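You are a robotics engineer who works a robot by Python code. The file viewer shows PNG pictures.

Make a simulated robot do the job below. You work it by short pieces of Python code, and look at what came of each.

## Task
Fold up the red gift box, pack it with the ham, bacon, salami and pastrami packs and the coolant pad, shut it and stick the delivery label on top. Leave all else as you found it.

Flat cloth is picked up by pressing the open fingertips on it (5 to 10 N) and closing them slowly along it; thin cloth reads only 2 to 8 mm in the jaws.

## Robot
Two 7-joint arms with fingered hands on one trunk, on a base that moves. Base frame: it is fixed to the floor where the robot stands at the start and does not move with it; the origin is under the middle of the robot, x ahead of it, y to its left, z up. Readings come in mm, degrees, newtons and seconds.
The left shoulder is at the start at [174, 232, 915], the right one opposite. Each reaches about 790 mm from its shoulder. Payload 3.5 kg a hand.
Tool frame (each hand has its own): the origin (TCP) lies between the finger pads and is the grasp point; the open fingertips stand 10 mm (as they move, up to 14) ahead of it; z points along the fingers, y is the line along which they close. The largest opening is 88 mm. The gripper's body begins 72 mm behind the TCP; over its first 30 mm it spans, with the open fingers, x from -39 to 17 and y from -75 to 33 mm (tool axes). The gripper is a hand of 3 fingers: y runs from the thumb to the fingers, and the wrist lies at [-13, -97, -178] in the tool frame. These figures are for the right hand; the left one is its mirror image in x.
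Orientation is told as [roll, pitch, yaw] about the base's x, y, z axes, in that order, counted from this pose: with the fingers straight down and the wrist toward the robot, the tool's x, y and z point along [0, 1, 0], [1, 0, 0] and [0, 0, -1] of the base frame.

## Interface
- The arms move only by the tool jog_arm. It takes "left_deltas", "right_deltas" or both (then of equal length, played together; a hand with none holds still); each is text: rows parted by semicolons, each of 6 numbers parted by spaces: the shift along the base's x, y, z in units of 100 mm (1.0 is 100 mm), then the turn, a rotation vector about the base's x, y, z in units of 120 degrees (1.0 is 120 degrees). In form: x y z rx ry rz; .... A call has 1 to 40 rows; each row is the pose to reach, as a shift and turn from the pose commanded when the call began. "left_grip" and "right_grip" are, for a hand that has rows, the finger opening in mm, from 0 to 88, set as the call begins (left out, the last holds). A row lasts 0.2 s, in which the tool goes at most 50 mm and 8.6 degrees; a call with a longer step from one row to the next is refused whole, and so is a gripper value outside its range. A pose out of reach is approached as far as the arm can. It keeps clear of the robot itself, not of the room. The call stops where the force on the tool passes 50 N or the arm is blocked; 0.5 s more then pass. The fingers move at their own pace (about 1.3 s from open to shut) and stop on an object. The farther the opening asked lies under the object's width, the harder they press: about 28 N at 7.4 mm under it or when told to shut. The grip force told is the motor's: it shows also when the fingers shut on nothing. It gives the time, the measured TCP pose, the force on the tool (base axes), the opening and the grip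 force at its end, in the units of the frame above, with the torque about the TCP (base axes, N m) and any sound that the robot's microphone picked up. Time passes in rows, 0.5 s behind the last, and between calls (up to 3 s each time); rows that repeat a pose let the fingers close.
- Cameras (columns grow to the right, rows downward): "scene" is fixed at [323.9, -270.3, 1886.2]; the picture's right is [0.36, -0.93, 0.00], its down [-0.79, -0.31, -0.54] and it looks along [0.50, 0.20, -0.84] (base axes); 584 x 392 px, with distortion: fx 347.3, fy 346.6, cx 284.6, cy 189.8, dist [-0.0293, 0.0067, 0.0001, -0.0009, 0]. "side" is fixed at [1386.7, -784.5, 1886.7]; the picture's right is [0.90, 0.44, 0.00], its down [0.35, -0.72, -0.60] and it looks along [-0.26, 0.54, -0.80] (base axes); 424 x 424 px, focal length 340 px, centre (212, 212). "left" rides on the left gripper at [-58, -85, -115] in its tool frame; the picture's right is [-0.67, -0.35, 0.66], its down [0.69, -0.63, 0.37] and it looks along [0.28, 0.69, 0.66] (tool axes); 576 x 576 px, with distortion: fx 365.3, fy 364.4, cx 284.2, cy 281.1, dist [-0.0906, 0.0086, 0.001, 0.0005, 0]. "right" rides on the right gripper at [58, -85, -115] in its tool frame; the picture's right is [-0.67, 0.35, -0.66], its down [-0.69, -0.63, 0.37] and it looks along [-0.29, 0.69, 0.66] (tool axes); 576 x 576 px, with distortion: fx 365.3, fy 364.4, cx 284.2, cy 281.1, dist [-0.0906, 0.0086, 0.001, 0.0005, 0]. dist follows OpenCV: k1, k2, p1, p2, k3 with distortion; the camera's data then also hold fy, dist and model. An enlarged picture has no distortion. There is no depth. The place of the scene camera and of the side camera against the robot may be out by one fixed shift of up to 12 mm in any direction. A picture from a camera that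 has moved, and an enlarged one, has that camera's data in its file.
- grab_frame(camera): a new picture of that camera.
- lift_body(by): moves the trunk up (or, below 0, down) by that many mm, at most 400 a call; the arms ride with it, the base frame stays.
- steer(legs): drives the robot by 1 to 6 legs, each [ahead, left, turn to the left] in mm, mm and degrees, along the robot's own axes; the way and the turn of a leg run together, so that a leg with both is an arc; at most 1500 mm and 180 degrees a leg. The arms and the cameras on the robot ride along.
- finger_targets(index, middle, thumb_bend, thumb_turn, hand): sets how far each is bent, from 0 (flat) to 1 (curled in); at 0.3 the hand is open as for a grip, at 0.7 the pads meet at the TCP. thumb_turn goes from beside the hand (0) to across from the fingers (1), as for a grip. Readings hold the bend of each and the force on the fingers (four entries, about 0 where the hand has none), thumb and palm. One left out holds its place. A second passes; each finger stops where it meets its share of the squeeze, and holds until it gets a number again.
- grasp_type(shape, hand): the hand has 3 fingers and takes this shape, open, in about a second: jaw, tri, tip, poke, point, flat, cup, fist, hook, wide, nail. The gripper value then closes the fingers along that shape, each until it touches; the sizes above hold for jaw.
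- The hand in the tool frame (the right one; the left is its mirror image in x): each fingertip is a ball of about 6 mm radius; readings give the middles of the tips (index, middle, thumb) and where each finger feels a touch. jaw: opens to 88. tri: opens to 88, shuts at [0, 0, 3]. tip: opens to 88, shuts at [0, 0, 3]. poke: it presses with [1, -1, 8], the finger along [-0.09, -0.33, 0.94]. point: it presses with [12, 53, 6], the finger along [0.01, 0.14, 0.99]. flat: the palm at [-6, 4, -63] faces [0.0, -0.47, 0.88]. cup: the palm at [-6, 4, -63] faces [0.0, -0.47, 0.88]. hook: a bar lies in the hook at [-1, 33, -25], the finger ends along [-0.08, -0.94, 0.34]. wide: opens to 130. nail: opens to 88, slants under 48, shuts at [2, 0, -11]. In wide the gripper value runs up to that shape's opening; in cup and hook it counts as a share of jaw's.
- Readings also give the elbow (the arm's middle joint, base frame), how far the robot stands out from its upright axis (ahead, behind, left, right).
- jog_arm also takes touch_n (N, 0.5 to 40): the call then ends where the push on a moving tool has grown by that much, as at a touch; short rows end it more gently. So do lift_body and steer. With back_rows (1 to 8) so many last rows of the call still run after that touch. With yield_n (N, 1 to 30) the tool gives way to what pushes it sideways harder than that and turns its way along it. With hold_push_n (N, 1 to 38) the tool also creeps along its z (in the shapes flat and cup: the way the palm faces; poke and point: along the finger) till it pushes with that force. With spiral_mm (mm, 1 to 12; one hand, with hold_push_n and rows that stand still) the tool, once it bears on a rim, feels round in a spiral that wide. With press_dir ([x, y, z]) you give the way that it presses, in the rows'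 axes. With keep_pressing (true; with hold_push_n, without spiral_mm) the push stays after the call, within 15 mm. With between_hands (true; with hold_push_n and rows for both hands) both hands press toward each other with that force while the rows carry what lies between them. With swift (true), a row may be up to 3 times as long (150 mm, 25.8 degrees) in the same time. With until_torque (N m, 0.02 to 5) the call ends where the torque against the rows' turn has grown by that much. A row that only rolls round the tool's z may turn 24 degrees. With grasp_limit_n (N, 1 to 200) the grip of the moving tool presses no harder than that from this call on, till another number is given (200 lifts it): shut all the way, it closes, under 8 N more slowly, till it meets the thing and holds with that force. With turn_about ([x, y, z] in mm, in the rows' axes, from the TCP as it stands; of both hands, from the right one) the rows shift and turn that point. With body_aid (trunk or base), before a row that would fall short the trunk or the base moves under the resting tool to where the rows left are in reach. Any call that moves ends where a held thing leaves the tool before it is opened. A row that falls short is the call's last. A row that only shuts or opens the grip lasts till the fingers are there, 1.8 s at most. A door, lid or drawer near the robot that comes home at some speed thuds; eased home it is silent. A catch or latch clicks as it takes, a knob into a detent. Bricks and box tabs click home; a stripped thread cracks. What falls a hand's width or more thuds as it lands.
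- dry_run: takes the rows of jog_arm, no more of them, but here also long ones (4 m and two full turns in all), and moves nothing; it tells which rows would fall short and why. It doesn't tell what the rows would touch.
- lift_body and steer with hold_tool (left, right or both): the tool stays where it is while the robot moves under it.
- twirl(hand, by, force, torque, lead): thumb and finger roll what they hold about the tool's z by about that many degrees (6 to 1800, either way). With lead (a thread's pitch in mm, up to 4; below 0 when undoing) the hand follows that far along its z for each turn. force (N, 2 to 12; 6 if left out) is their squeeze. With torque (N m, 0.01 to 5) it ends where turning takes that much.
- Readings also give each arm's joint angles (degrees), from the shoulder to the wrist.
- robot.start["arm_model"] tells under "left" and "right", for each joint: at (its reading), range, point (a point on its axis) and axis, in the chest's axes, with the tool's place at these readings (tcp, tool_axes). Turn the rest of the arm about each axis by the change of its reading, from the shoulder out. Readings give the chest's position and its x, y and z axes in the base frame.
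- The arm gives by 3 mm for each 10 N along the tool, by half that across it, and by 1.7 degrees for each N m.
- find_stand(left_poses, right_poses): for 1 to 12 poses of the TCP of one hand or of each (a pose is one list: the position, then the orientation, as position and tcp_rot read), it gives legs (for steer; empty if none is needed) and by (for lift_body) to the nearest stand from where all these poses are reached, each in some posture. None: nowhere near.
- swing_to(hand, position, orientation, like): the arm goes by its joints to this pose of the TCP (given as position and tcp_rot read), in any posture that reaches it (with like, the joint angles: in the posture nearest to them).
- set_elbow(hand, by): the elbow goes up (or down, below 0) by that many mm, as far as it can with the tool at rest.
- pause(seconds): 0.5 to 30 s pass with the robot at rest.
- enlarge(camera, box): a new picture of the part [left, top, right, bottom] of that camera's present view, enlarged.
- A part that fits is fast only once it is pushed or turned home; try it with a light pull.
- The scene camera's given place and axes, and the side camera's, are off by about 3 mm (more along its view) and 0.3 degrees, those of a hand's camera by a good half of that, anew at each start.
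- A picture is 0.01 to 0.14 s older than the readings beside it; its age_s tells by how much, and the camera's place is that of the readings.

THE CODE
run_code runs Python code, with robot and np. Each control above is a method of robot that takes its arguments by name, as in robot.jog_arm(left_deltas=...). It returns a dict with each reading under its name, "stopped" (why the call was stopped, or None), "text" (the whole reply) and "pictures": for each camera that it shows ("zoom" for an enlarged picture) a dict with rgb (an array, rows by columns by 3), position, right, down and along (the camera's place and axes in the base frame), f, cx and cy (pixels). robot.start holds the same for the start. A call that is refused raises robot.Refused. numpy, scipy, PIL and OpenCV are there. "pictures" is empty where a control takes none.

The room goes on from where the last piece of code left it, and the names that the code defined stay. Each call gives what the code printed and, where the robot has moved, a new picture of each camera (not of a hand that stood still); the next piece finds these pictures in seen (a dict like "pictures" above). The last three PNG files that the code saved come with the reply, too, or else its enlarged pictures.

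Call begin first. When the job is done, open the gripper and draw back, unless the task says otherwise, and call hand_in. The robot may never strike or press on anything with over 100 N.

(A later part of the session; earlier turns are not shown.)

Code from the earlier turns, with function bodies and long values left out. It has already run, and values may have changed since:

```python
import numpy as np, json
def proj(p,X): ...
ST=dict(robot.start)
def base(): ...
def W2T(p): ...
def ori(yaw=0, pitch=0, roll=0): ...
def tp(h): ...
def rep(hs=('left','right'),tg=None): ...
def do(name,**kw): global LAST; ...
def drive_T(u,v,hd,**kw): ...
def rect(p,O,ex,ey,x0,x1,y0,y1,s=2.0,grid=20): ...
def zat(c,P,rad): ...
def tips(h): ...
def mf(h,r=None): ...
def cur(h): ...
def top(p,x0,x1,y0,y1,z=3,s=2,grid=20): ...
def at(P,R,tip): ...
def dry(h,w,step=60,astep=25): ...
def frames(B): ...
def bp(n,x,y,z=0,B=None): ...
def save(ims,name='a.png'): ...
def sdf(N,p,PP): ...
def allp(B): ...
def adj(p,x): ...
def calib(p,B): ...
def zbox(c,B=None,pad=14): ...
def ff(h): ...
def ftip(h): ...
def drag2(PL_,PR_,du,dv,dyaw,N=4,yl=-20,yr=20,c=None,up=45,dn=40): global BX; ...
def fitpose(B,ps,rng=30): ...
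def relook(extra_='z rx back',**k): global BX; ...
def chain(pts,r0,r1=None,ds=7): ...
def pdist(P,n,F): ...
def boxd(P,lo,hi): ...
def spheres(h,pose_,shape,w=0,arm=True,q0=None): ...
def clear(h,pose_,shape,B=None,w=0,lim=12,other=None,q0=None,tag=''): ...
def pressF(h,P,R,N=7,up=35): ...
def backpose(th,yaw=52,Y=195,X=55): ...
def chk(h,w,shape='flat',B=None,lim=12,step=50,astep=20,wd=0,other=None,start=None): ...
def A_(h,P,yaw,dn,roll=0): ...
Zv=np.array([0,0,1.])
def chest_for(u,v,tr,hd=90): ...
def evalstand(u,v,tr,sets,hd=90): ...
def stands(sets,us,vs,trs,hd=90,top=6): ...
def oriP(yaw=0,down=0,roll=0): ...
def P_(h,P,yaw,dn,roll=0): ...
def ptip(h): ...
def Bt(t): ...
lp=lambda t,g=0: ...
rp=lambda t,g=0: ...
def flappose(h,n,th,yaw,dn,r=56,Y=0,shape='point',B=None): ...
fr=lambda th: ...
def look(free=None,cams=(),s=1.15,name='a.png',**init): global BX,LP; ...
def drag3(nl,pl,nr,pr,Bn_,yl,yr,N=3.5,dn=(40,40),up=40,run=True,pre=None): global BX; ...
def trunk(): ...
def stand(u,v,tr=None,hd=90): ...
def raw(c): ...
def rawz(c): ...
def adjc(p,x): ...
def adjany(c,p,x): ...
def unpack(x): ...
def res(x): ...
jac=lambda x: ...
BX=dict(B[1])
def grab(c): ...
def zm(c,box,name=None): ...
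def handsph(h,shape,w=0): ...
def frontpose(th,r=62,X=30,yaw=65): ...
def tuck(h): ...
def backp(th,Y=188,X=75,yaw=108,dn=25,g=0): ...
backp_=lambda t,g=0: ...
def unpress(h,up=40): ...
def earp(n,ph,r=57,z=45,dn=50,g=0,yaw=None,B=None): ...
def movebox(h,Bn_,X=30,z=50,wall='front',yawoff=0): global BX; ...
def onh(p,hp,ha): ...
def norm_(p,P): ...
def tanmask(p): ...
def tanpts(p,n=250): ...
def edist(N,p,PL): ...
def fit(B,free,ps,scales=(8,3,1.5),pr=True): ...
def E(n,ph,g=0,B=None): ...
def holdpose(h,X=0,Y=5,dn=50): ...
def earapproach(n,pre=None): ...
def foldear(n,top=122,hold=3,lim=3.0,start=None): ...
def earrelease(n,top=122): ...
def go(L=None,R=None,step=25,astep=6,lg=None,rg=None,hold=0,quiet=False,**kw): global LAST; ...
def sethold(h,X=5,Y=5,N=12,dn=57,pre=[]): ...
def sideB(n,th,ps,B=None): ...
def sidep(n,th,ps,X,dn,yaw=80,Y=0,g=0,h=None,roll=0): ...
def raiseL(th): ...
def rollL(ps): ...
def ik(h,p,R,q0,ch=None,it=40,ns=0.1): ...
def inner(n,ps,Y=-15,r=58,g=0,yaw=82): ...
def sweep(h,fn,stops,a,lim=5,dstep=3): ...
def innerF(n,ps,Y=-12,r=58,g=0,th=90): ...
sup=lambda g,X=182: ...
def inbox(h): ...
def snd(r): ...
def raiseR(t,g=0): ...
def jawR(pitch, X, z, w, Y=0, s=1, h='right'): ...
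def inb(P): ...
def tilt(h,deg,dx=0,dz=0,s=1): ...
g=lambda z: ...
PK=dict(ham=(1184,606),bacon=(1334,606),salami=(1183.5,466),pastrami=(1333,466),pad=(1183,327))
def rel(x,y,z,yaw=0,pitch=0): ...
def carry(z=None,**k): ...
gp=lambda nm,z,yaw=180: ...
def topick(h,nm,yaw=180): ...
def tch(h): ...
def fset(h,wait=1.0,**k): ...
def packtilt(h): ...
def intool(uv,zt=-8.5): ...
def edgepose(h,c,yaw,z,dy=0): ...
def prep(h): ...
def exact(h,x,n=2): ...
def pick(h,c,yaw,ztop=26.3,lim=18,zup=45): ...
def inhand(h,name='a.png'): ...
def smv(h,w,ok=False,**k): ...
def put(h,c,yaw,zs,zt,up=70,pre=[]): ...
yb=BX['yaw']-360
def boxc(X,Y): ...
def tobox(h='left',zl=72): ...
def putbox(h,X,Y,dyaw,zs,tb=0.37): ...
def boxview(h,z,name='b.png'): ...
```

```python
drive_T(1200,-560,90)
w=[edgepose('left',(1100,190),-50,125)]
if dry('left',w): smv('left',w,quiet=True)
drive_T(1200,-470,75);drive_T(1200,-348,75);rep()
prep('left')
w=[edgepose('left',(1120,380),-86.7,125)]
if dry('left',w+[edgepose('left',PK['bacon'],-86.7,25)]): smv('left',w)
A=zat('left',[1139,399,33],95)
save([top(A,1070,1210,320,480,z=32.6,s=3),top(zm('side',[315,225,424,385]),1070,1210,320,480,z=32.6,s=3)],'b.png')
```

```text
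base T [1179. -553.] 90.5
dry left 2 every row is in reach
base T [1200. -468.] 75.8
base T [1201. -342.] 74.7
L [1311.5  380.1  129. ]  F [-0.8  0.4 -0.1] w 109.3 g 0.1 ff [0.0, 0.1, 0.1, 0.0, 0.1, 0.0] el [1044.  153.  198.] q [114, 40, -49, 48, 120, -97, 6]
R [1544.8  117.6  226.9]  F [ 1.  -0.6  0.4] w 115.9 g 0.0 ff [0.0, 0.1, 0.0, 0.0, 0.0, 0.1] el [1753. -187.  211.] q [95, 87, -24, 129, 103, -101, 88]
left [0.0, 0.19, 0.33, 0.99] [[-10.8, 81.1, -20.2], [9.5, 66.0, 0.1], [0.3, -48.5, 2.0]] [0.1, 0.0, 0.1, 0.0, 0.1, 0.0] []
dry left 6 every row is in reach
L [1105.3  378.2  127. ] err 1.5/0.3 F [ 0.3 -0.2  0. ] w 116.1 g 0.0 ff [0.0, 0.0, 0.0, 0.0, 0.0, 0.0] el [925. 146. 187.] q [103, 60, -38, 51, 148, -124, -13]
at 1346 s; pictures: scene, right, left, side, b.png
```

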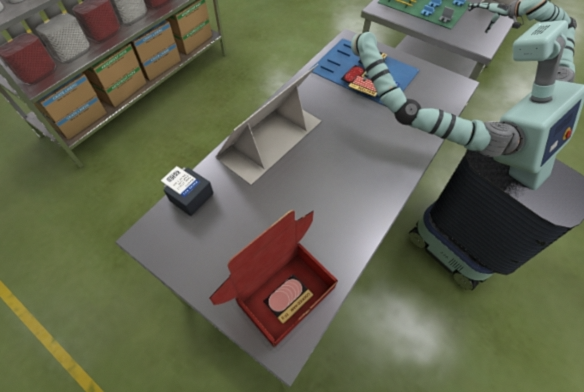

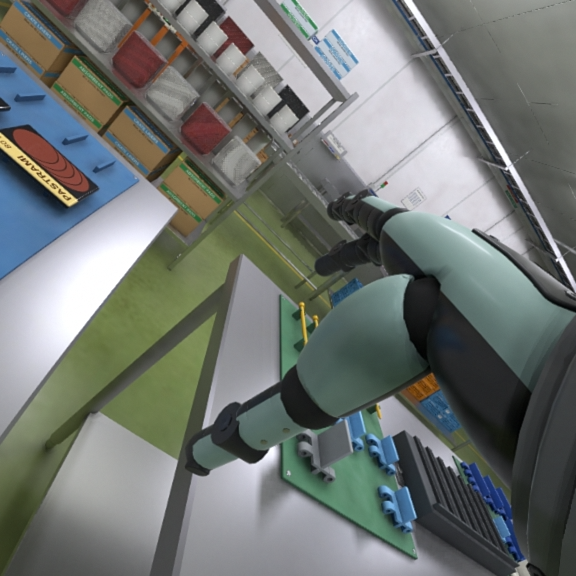

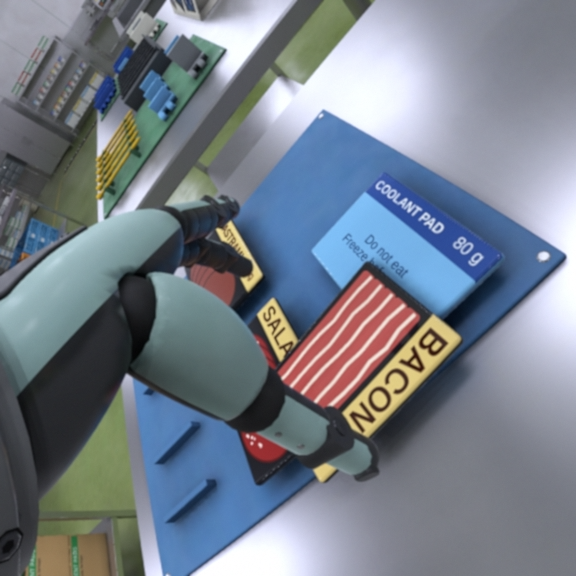

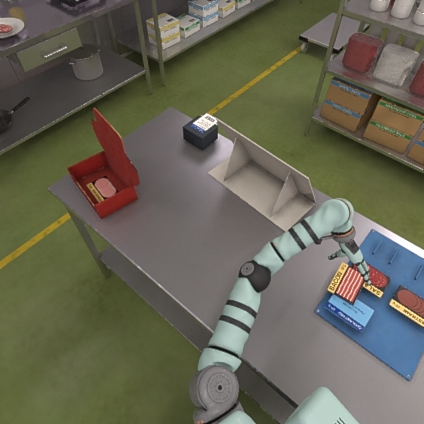

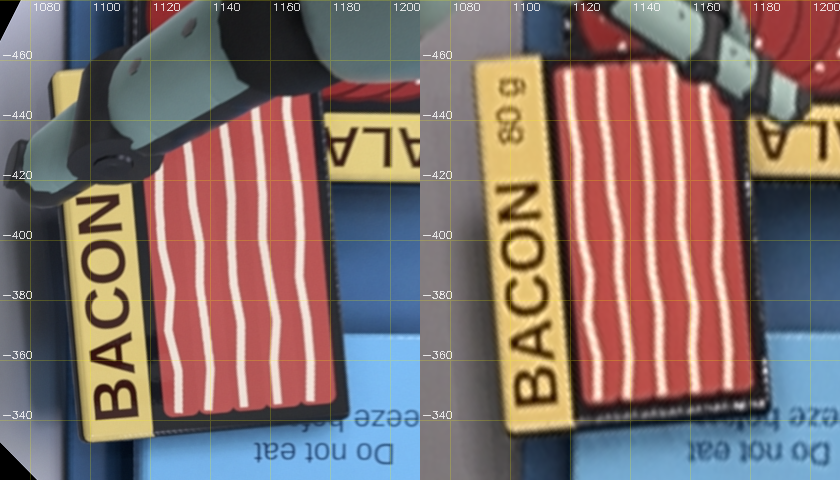

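```python
PK['bacon']=(1137,399.3)
chk('left',[edgepose('left',PK['bacon'],-84.9,25)],'jaw',wd=88,lim=40)
pick('left',PK['bacon'],-84.9,ztop=32.6,lim=14,zup=47);inhand('left')
```

```text
chk left n 3 ik 0 marg 21 q6 -120..-113 middle-table 17@2; index-table 18@2; thumb-table 21@2
dry left 3 every row is in reach
pos err [0.  0.8 0.2]
left [0.0, 0.19, 0.33, 1.0] [[-10.1, 82.7, -22.5], [10.0, 66.0, -0.5], [-0.4, -34.5, 5.1]] [0.0, 4.1, 0.1, 0.1, 4.3, 0.0] ['left_touch: [-, [10.2, 61.0, -5.3], [0.8, -28.3, -5.1]]']
L [1124.4  396.3   73.4] err 1.4/0.2 F [-0.3  0.2 -0.3] w 105.8 g 4.1 ff [0.1, 4.2, 0.0, 0.0, 4.0, 0.1] el [940. 153. 160.] q [99, 56, -37, 49, 139, -117, -19]
['left_touch: [-, [10.2, 61.2, -4.2], [1.6, -27.6, -4.2]]']
at 1356 s; pictures: scene, left, side, a.png
```

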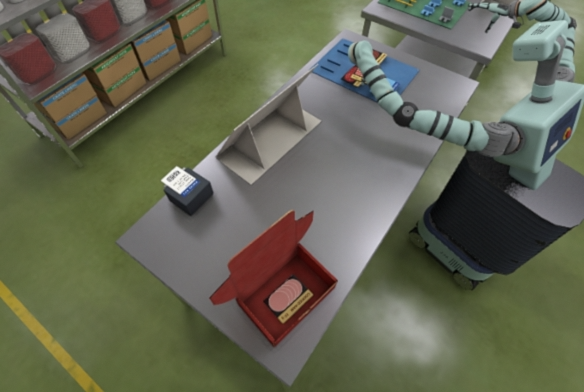

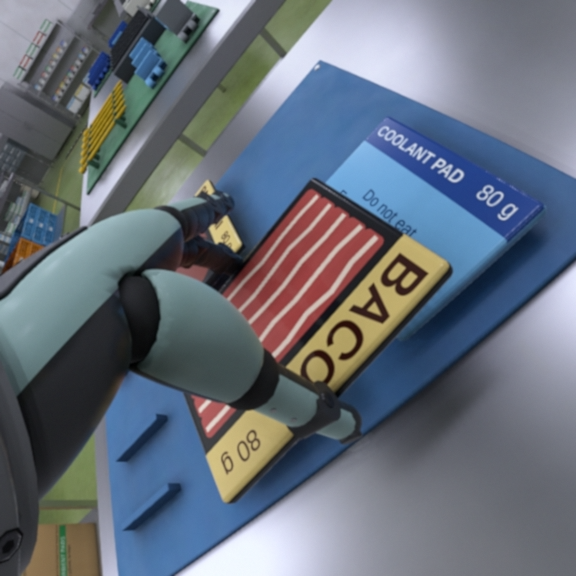

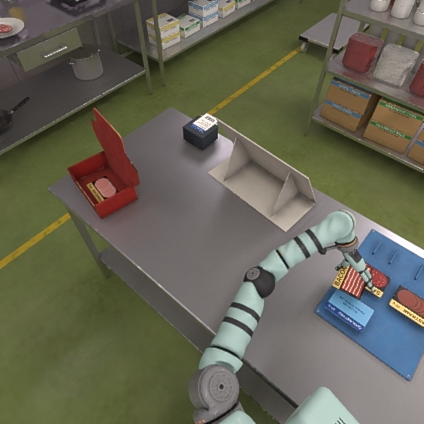

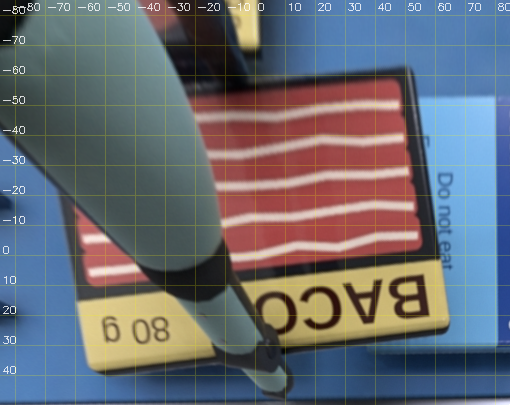

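```python
smv('left',edgepose('left',(1230,370),-30,75),step=12,astep=4,quiet=True)
drive_T(1200,-400,75);drive_T(1200,-400,90);drive_T(1200,-520,90);rep(['left']);print(tch('left'))
tobox();inhand('left')
```

```text
base T [1203. -404.] 74.6
base T [1193. -398.] 90.5
base T [1203. -524.] 90.3
L [1037.2  160.3   77.5]  F [ 0.5 -0.4 -1.1] w 105.8 g 3.9 ff [0.0, 4.1, 0.0, 0.0, 4.1, 0.0] el [ 801. -125.  174.] q [101, 62, -53, 89, 101, -90, 56]
['left_touch: [-, [9.6, 60.5, -4.6], [0.6, -28.1, -3.5]]']
base T [1203. -560.] 90.3
base T [ 678. -560.] 90.6
base T [ 328. -559.] 89.8
L [205.1  74.9 122.1]  F [-0.2 -0.4 -1. ] w 105.8 g 4.3 ff [0.0, 4.0, 0.0, 0.0, 4.0, 0.1] el [ -67. -162.  208.] q [110, 62, -56, 98, 107, -99, 73]
['left_touch: [-, [10.3, 60.6, -4.1], [0.6, -28.3, -4.4]]']
at 1375 s; pictures: scene, right, left, side, a.png
```

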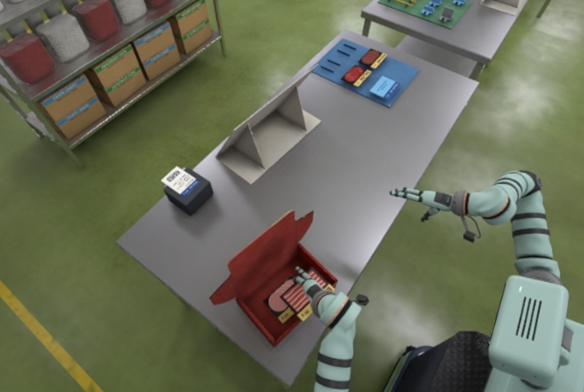

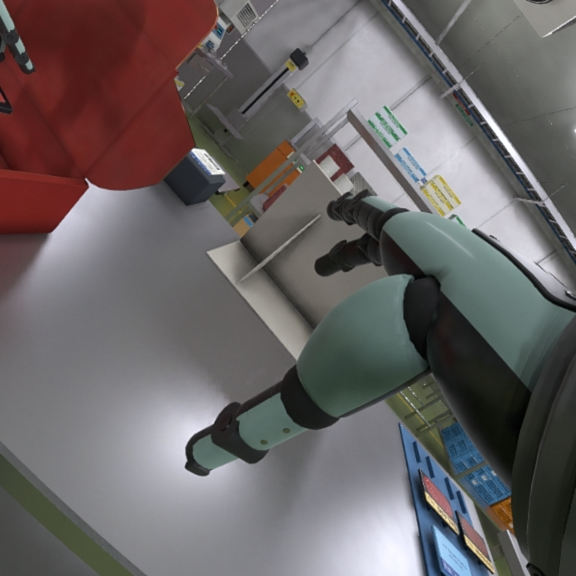

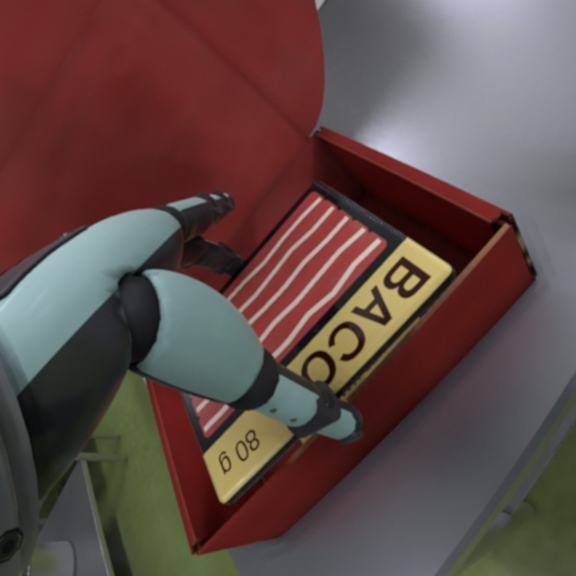

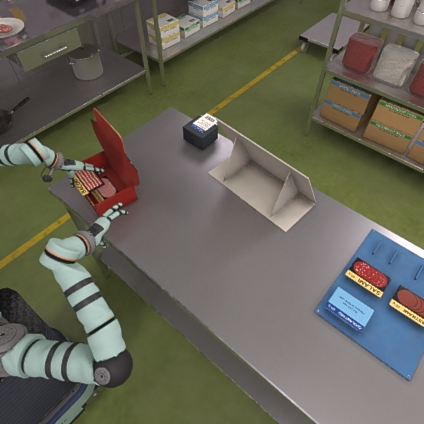

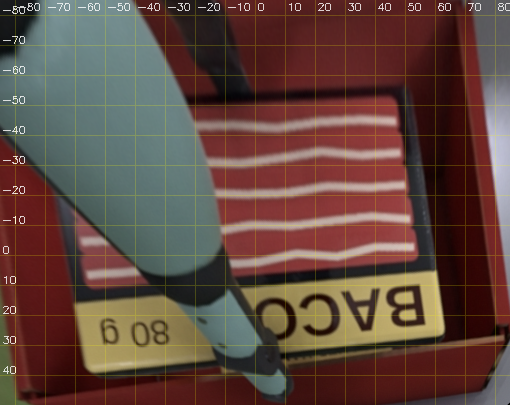

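```python
putbox('left',-1,-4,-0.5,19);boxview('left',16.5)
```

```text
dry left 3 every row is in reach
L [193.1 131.6  19.6] err 0.8/0.2 F [-0.  -0.6  0.6] w 104.7 g 2.7 ff [0.0, 2.3, 0.1, 0.0, 3.7, 0.1] el [ -59. -149.  146.] q [97, 57, -56, 89, 92, -85, 62]
   ! stopped in row 5 (left hand): the force on the tool changed by as much as was asked; the commanded pose now lies on the row's line, as far along as the tool got []
['left_touch: [-, [6.2, 63.0, -4.7], [0.3, -28.6, 2.1]]'] [[ 20.3  60.8  41. ]
 [  1.6  47.4  20.1]
 [ -2.8 -53.8  14.5]]
left [0.0, 0.19, 0.33, 1.0] [[-10.1, 82.7, -22.5], [9.3, 65.0, 0.4], [-0.1, -40.2, 2.6]] [0.1, 0.0, 0.0, 0.0, 0.0, 0.0] []
[0.0, 0.0, 0.0, 0.1, 0.2, 0.0]
at 1390 s; pictures: scene, left, side, b.png
```

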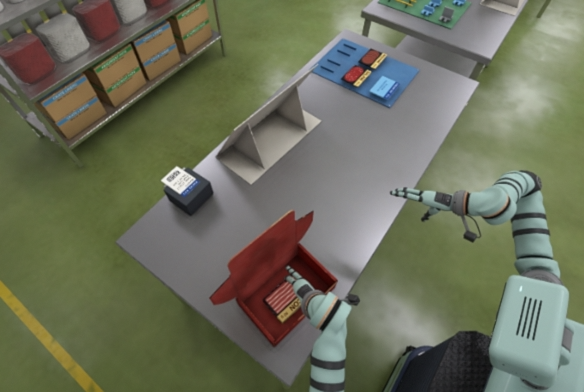

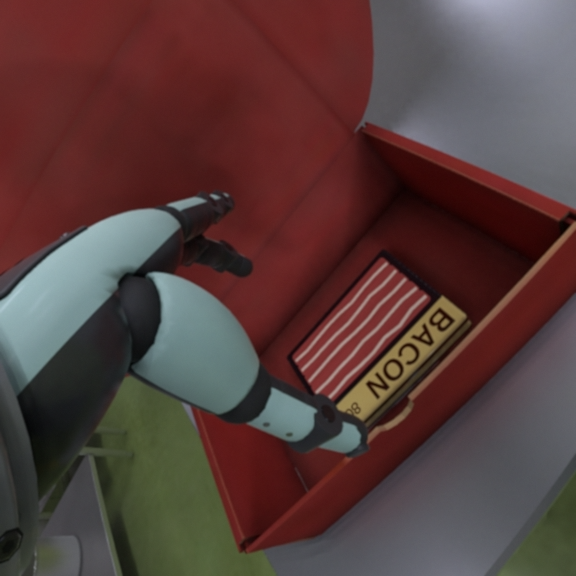

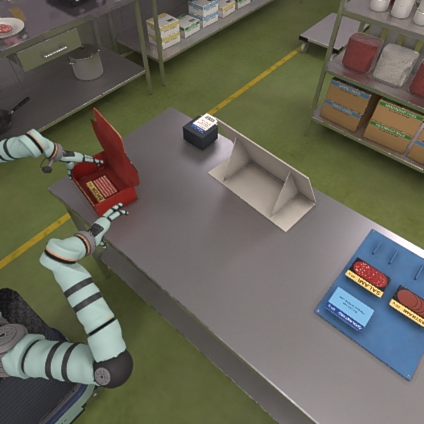

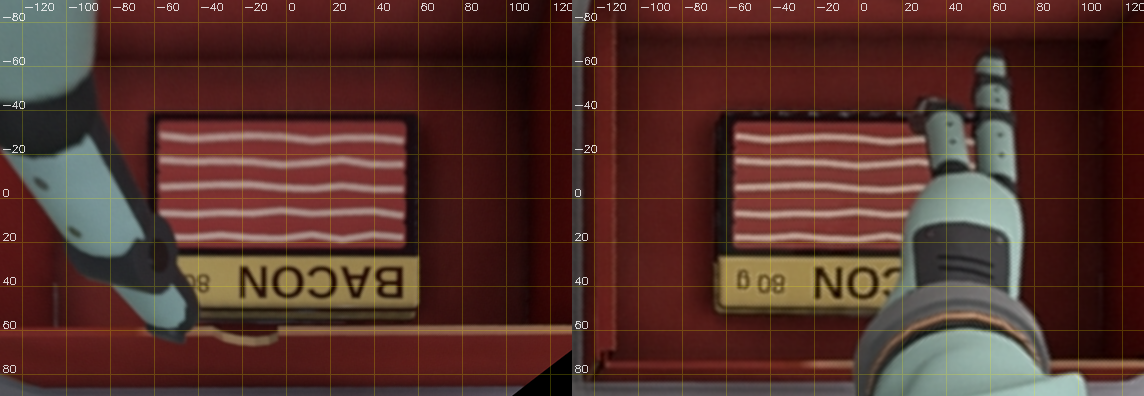

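```python
def topack(nm,u,v=-313):
    drive_T(u,-560,90);drive_T(u,v,90);prep('left')
    c=PK[nm];smv('left',edgepose('left',(c[0],c[1]-50),0,115),step=20,quiet=True)
    A=zat('left',[*c,26],95)
    save([top(A,c[0]-85,c[0]+85,c[1]-70,c[1]+70,z=25.8,s=3),top(zm('side',[315,225,424,385]),c[0]-85,c[0]+85,c[1]-70,c[1]+70,z=25.8,s=3)],'b.png')
topack('salami',1290)
```

```text
base T [1335. -568.] 89.0
base T [1290. -309.] 90.3
left [0.01, 0.19, 0.33, 0.99] [[-9.5, 80.7, -20.8], [9.6, 65.7, -0.7], [-0.7, -48.0, 2.3]] [0.0, 0.0, 0.0, 0.1, 0.1, 0.0] []
at 1405 s; pictures: scene, right, left, side, b.png
```

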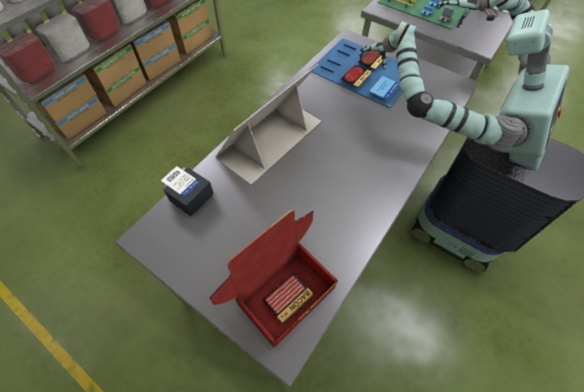

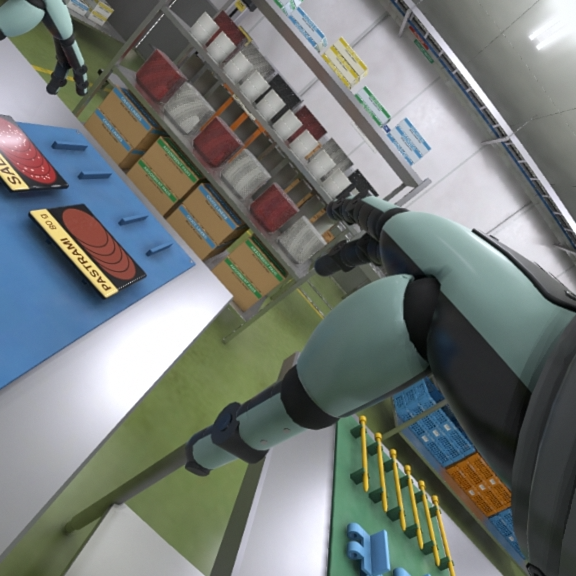

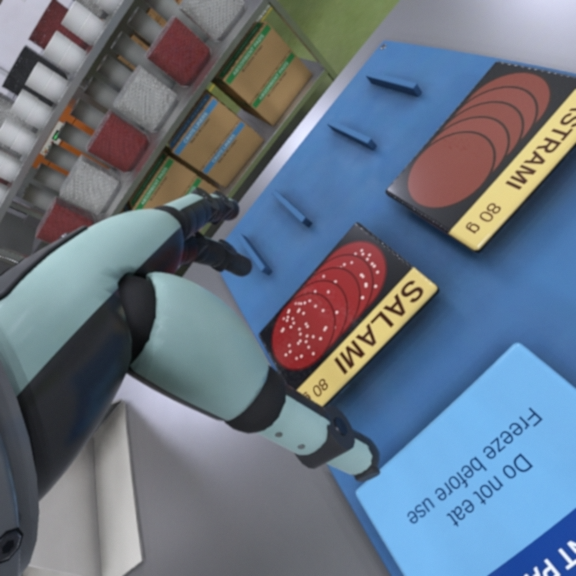

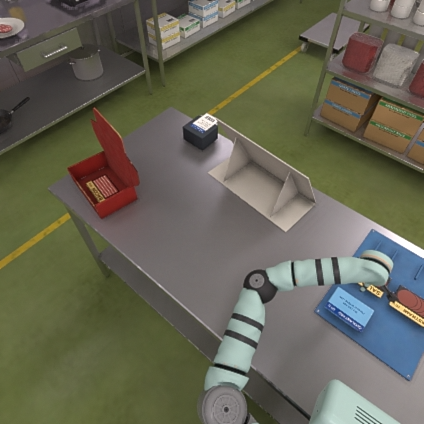

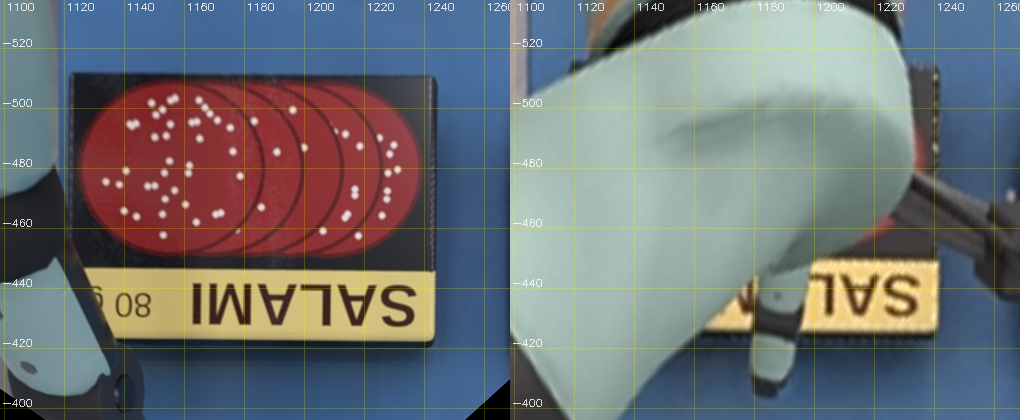

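```python
pick('left',(1182.8,467),-0.6,ztop=26.0,lim=14,zup=52);inhand('left','c.png')
drive_T(1290,-520,90);tobox();inhand('left')
```

```text
dry left 3 every row is in reach
pos err [ 0.1 -0.1  0.3]
left [0.01, 0.2, 0.06, 1.0] [[-9.6, 80.8, -21.1], [10.0, 65.9, 1.2], [0.1, -34.9, 3.1]] [0.1, 4.8, 0.0, 0.0, 4.3, 0.1] ['left_touch: [-, [7.5, 59.9, -2.8], [0.9, -28.9, -2.5]]']
L [1185.9  452.5   73.2] err 1.5/0.3 F [ 0.   0.6 -0.1] w 103.2 g 5.0 ff [0.1, 4.7, 0.0, 0.0, 4.8, 0.0] el [996. 134. 183.] q [110, 41, -58, 60, 91, -91, 63]
['left_touch: [-, [8.5, 59.3, -2.8], [0.9, -29.4, -1.6]]']
base T [1291. -515.] 90.0
L [1180.8  193.2   74.2] err 44.3/5.1 F [-0.   0.5  0. ] w 97.7 g 0.0 ff [0.0, 0.0, 0.1, 0.0, 0.1, 0.0] el [943. -85. 176.] q [106, 50, -57, 80, 95, -94, 68]
   ! stopped in row 7 (left hand): the held thing left the tool; the commanded pose is now the measured one []
Traceback (most recent call last):
  File "code179", line 2, in <module>
    drive_T(1290,-520,90);tobox();inhand('left')
                          ~~~~~^^
  File "code172", line 3, in tobox
    smv(h,edgepose(h,(c[0]-110,c[1]+680),yb,zl),step=12,astep=4,quiet=True)
    ~~~^^^^^^^^^^^^^^^^^^^^^^^^^^^^^^^^^^^^^^^^^^^^^^^^^^^^^^^^^^^^^^^^^^^^
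  File "code160", line 3, in smv
    if any('out of reach' in l for l in extra(r)) or (r['stopped'] and not ok): raise Exception('move failed')
                                                                                ^^^^^^^^^^^^^^^^^^^^^^^^^^^^^^
Exception: move failed
at 1418 s; pictures: scene, right, left, side, c.png
```

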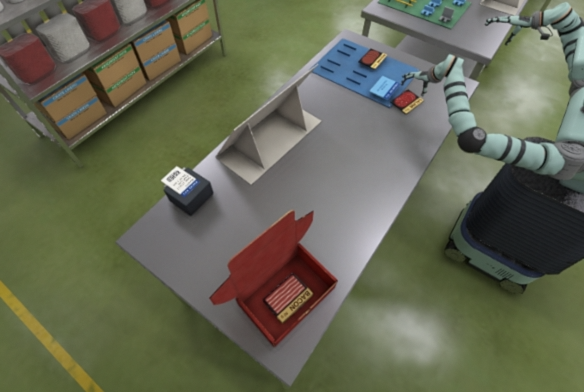

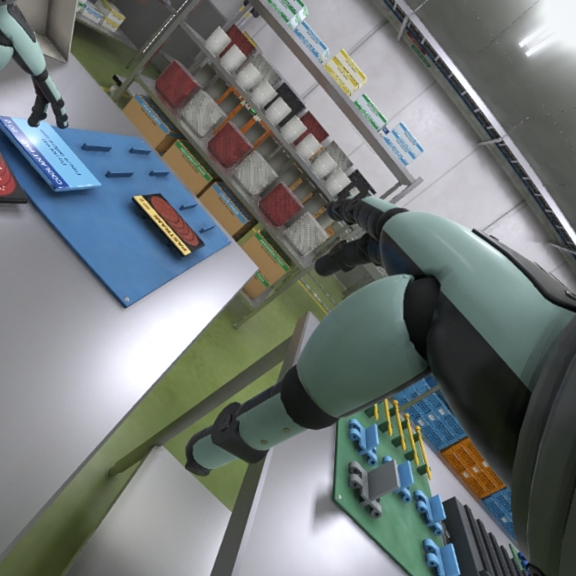

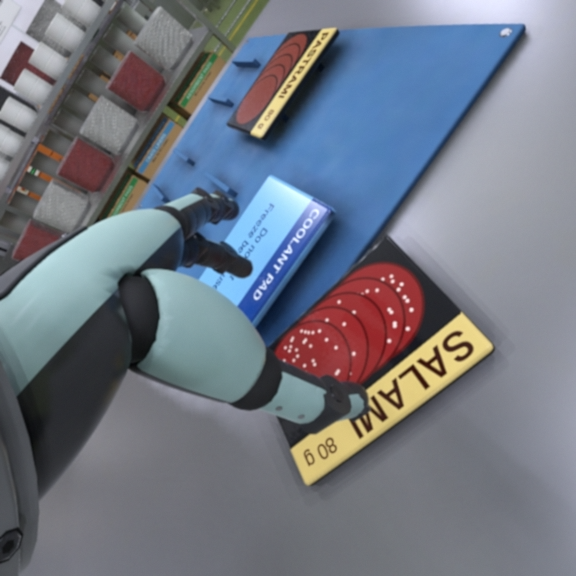

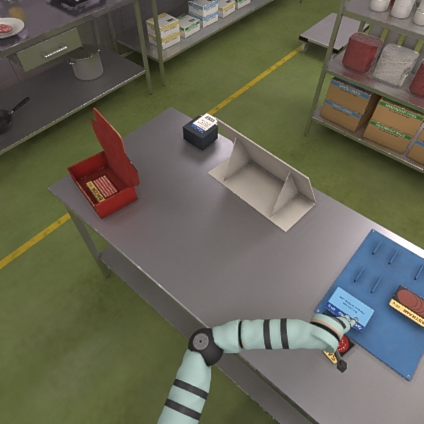

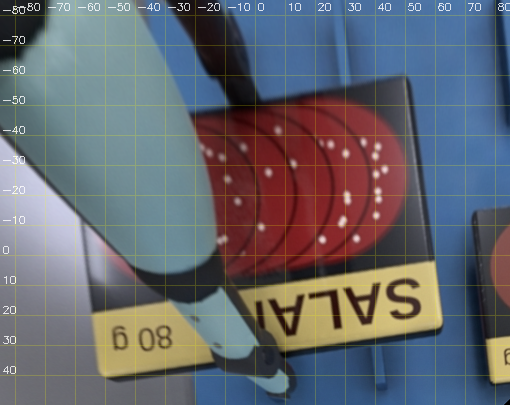

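```python
prep('left')
smv('left',edgepose('left',(1190,130),0,100),step=20,quiet=True)
A=zat('left',[1185,190,7],100);B=zat('right',[1185,190,7],100) if proj(grab('right'),[1185,190,7])[0][0]>20 else zm('scene',[375,70,440,125])
save([top(A,1095,1275,110,270,z=7,s=3),top(B,1095,1275,110,270,z=7,s=3)],'b.png');save(A['rgb'],'a.png')
```

```text
left [0.0, 0.19, 0.33, 0.99] [[-10.7, 79.9, -18.4], [9.0, 65.0, -0.2], [-0.3, -48.8, 1.3]] [0.0, 0.1, 0.0, 0.1, 0.0, 0.1] []
at 1425 s; pictures: scene, left, side, b.png, a.png
```

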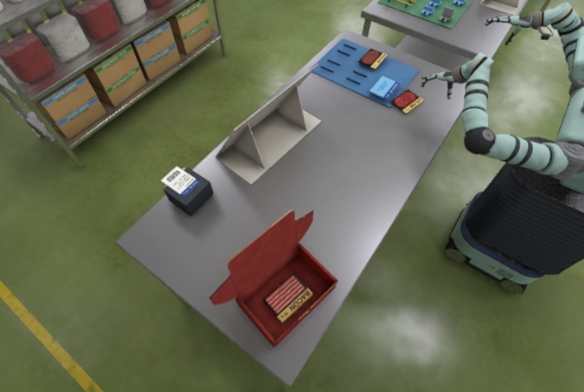

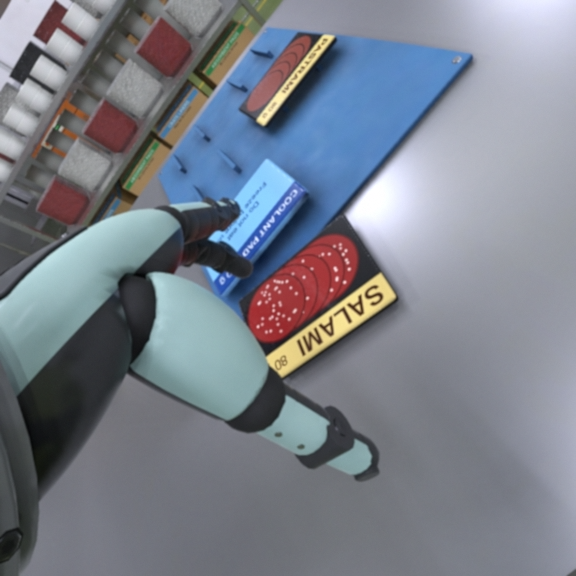

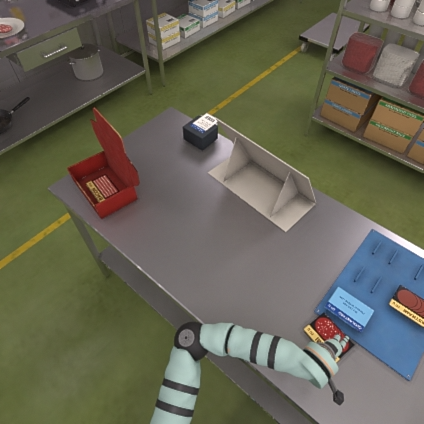

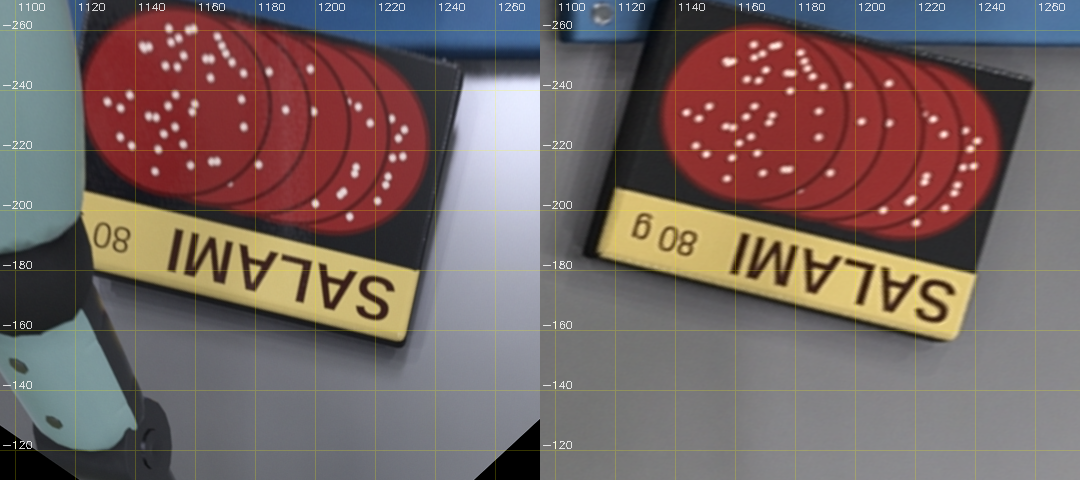

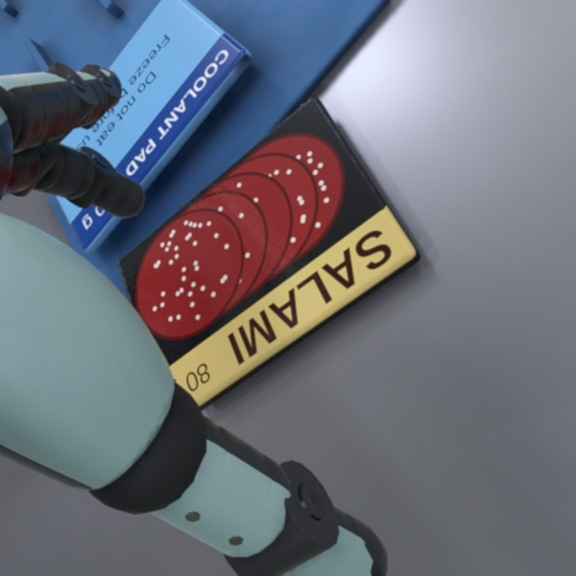

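```python
fset('left',index=1.0,middle=0.19,thumb_bend=0.34,wait=2.5)
def gpose(h,c,yaw,z,pitch=0,dy=0):
    # like edgepose, but tips (thumb -35, middle 66) level at pitch 0; pitch>0 raises the middle finger
    s=1 if h=='right' else -1;a=np.array([-9.3*s,66,0.0]);b=np.array([0.3*s,-35,3.6]);y=(a-b)/np.linalg.norm(a-b)
    zz=np.array([0,0,1.]);zz=zz-y*(zz@y);zz/=np.linalg.norm(zz);G=np.c_[np.cross(y,zz),y,zz]
    return at(np.array([c[0],c[1],z])+ori(yaw)[:,1]*dy,ori(yaw,pitch)@G.T,(a+b)/2)
SC=(1179.4,213.6);SY=-12.3
e=lambda z,dy=3.5:gpose('left',SC,SY,z,3.4,dy)
smv('left',[e(60),e(24)],step=12,quiet=True);exact('left',e(24));print(tips('left').round(1))
r=smv('left',e(6),ok=True,step=3,touch_n=2,hold=1);print(tips('left').round(1),tch('left'))
save(zm('left',[150,130,480,520])['rgb'],'a.png')
```

```text
left [0.94, 0.19, 0.36, 0.98] [[-2.6, -11.4, -39.3], [9.0, 65.0, -0.2], [-0.9, -47.1, 2.8]] [0.0, 0.0, 0.0, 0.0, 0.0, 0.1] []
[[1180.6  194.7   74.1]
 [1190.6  265.1   26.3]
 [1165.2  155.5   20.4]]
L [1180.   201.3    9.1] err 1.8/0.5 F [-0.  -1.1  2.8] w 51.0 g 0.9 ff [0.0, 1.1, 0.0, 0.1, 1.8, 0.0] el [932. -90. 133.] q [97, 50, -55, 83, 86, -83, 60]
   ! stopped in row 7 (left hand): the force on the tool changed by as much as was asked; the commanded pose now lies on the row's line, as far along as the tool got []
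[[1181.6  195.5   58.8]
 [1192.7  266.    11.4]
 [1166.7  158.9    4.7]] ['left_touch: [-, [8.9, 66.1, 5.0], [0.6, -44.7, 8.5]]']
at 1435 s; pictures: scene, left, side, a.png
```

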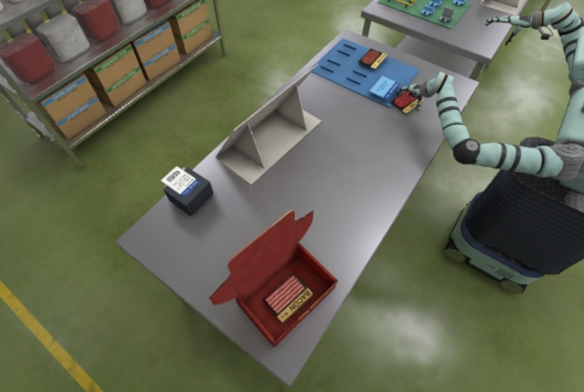

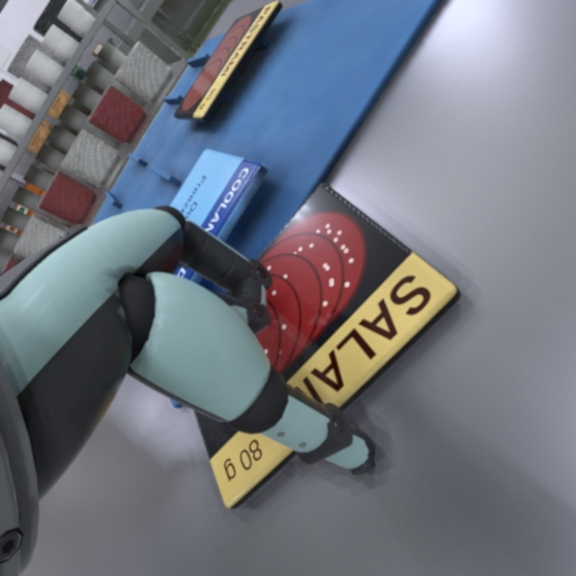

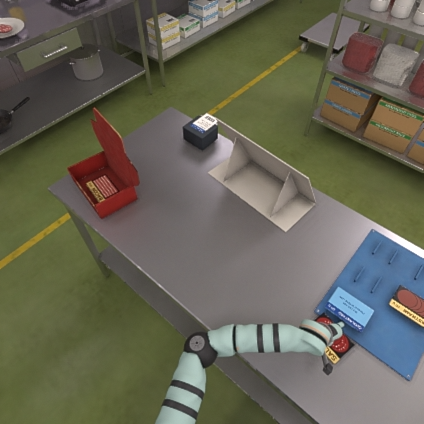

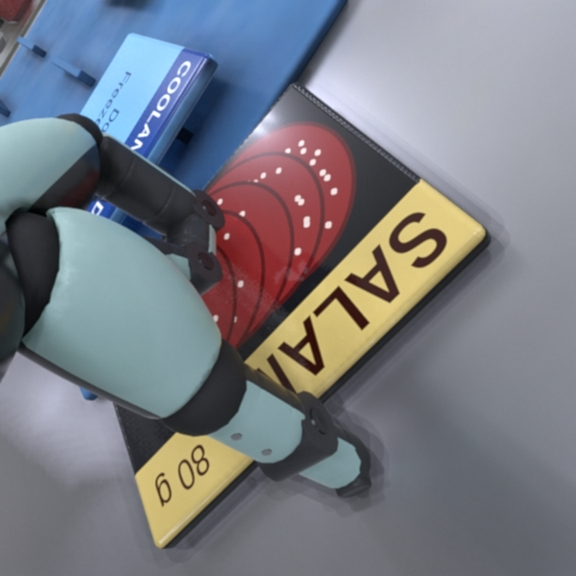

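```python
smv('left',(tp('left')[0]+Zv*0.8-ori(SY)[:,1]*1.5,None),hold=1,quiet=True)
for t_ in (0.42,0.46,0.50,0.53,0.56):
    fset('left',thumb_bend=t_,wait=0.5);print('   F',mf('left'))
    if ff('left')[1]>4.5 and ff('left')[4]>4.5: break
save(zm('left',[150,130,480,520])['rgb'],'a.png')
```

```text
left [1.0, 0.19, 0.43, 0.99] [[-3.5, -3.7, -49.8], [10.0, 66.2, -0.7], [0.1, -37.5, 2.2]] [0.0, 0.0, 0.0, 0.1, 0.0, 0.1] []
   F [-0.14 -0.15 -0.14]
left [1.0, 0.19, 0.44, 0.99] [[-3.5, -3.7, -49.8], [9.7, 65.9, 0.1], [0.5, -32.8, 2.4]] [0.1, 3.5, 0.0, 0.0, 4.3, 0.0] ['left_touch: [-, [8.6, 60.8, -0.6], [-0.4, -31.4, 4.9]]']
   F [0.27 0.36 1.05]
left [1.0, 0.17, 0.5, 0.99] [[-3.5, -3.7, -49.8], [8.6, 67.9, -0.3], [-1.2, -31.6, 2.5]] [0.1, 3.3, 0.0, 0.0, 3.7, 0.1] ['left_touch: [-, [7.9, 64.6, -2.8], [-1.2, -27.5, 3.2]]']
   F [-0.18  0.48  0.06]
left [1.0, 0.16, 0.57, 1.0] [[-3.5, -3.7, -49.8], [9.0, 70.2, -2.9], [2.4, -26.0, 3.2]] [0.0, 12.6, 0.0, 0.1, 15.9, 0.0] ['left_touch: [-, [9.0, 67.7, -4.5], [3.0, -24.3, 5.5]]']
   F [ 1.07 -0.67  2.44]
at 1442 s; pictures: scene, left, side, a.png
```

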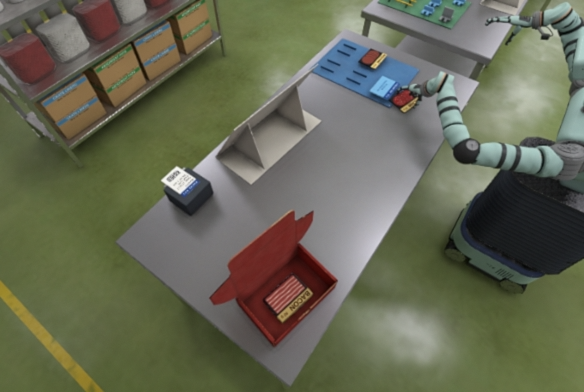

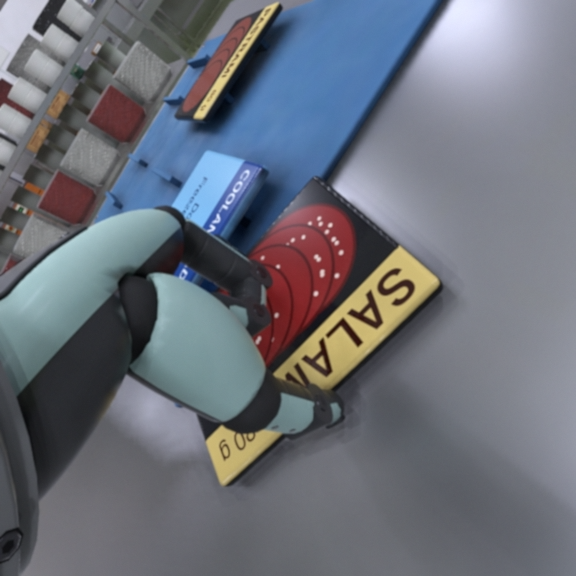

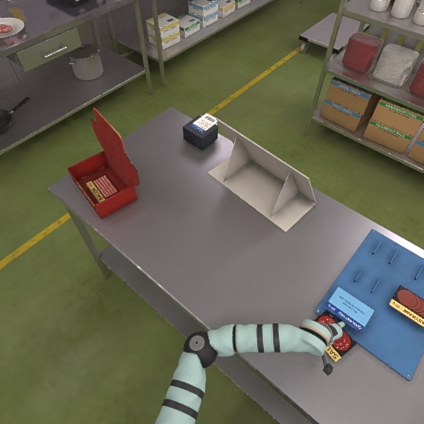

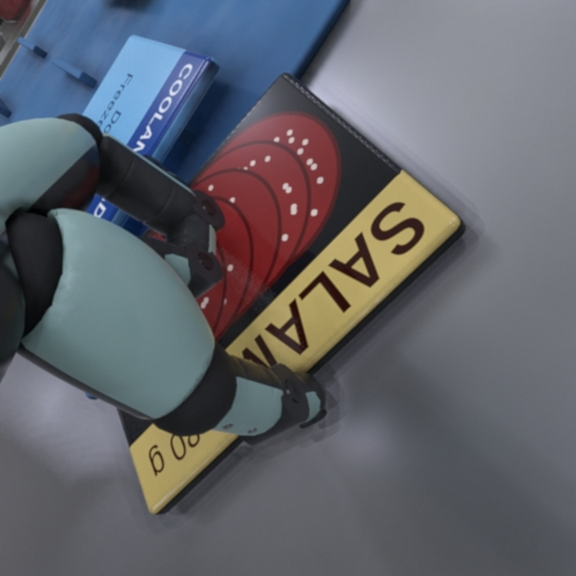

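```python
p,R=tp('left');r=smv('left',(p+Zv*11,R),ok=True,step=3,hold=3);print(tch('left'),mf('left'),ST['left_bend'],ST['left_fingertips'])
a=zm('left',[150,130,480,520])['rgb']
do('pause',seconds=4);print(tch('left'),ff('left'))
save([a,zm('left',[150,130,480,520])['rgb']],'a.png');inhand('left','b.png')
```

```text
L [1180.1  198.    20. ] err 1.5/0.1 F [ 0.2 -0.5 -0.8] w 42.0 g 13.1 ff [0.0, 13.1, 0.1, 0.0, 13.1, 0.0] el [933. -93. 139.] q [98, 50, -55, 83, 87, -84, 60]
['left_touch: [-, [9.3, 68.0, -4.2], [5.3, -22.0, 2.5]]'] [ 0.02  0.1  -0.18] [1.0, 0.15, 0.57, 1.0] [[-3.5, -3.7, -49.8], [9.7, 71.2, -3.8], [4.6, -25.9, 2.7]]
['left_touch: [-, [9.6, 67.5, -3.5], [4.7, -22.4, 3.3]]'] [0.0, 13.1, 0.1, 0.0, 13.1, 0.0]
at 1448 s; pictures: scene, left, side, a.png, b.png
```

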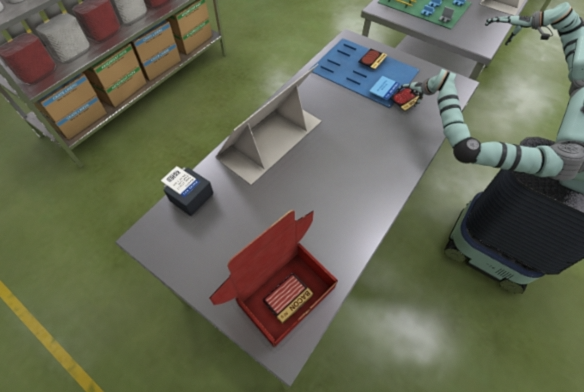

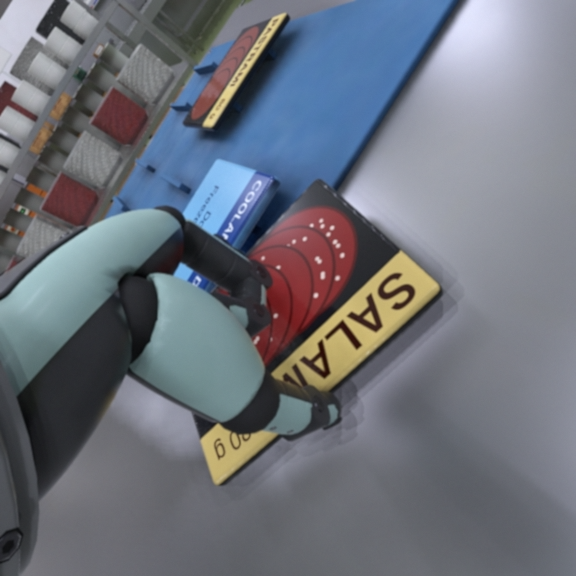

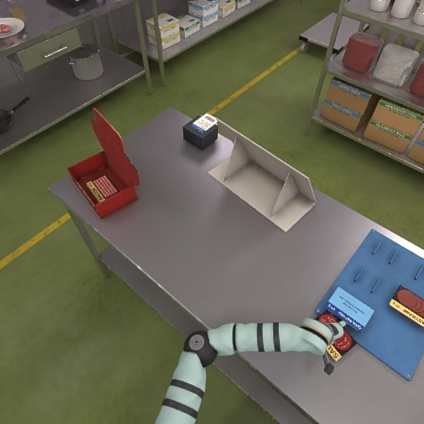

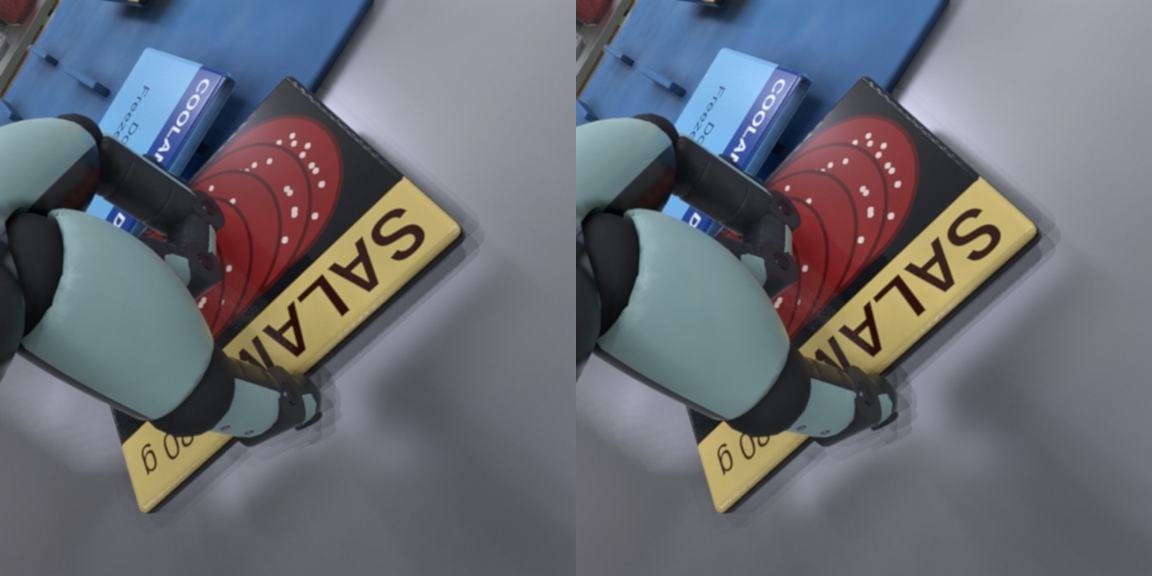

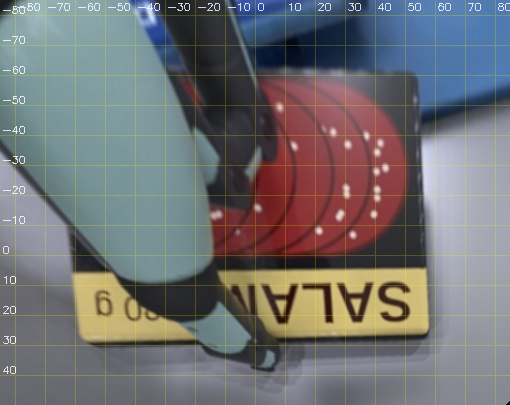

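```python
p,R=tp('left');smv('left',(p+[0,0,4],R),quiet=True)
drive_T(1291,-560,90);print(tch('left'),ff('left'));drive_T(680,-560,90);rep(['left']);print(tch('left'))
save([a,zm('left',[150,130,480,520])['rgb']],'a.png')
```

```text
base T [1288. -564.] 90.5
['left_touch: [-, [8.8, 68.0, -3.7], [4.8, -22.1, 3.8]]'] [0.1, 13.0, 0.0, 0.0, 13.1, 0.0]
base T [ 689. -551.] 89.9
L [584.7 161.2  22.1]  F [-1.   0.4 -1. ] w 42.0 g 13.0 ff [0.0, 13.1, 0.0, 0.1, 13.0, 0.1] el [ 336. -125.  137.] q [98, 50, -55, 83, 87, -85, 60]
['left_touch: [-, [8.9, 68.6, -4.3], [4.7, -21.4, 2.9]]']
at 1454 s; pictures: scene, right, left, side, a.png
```

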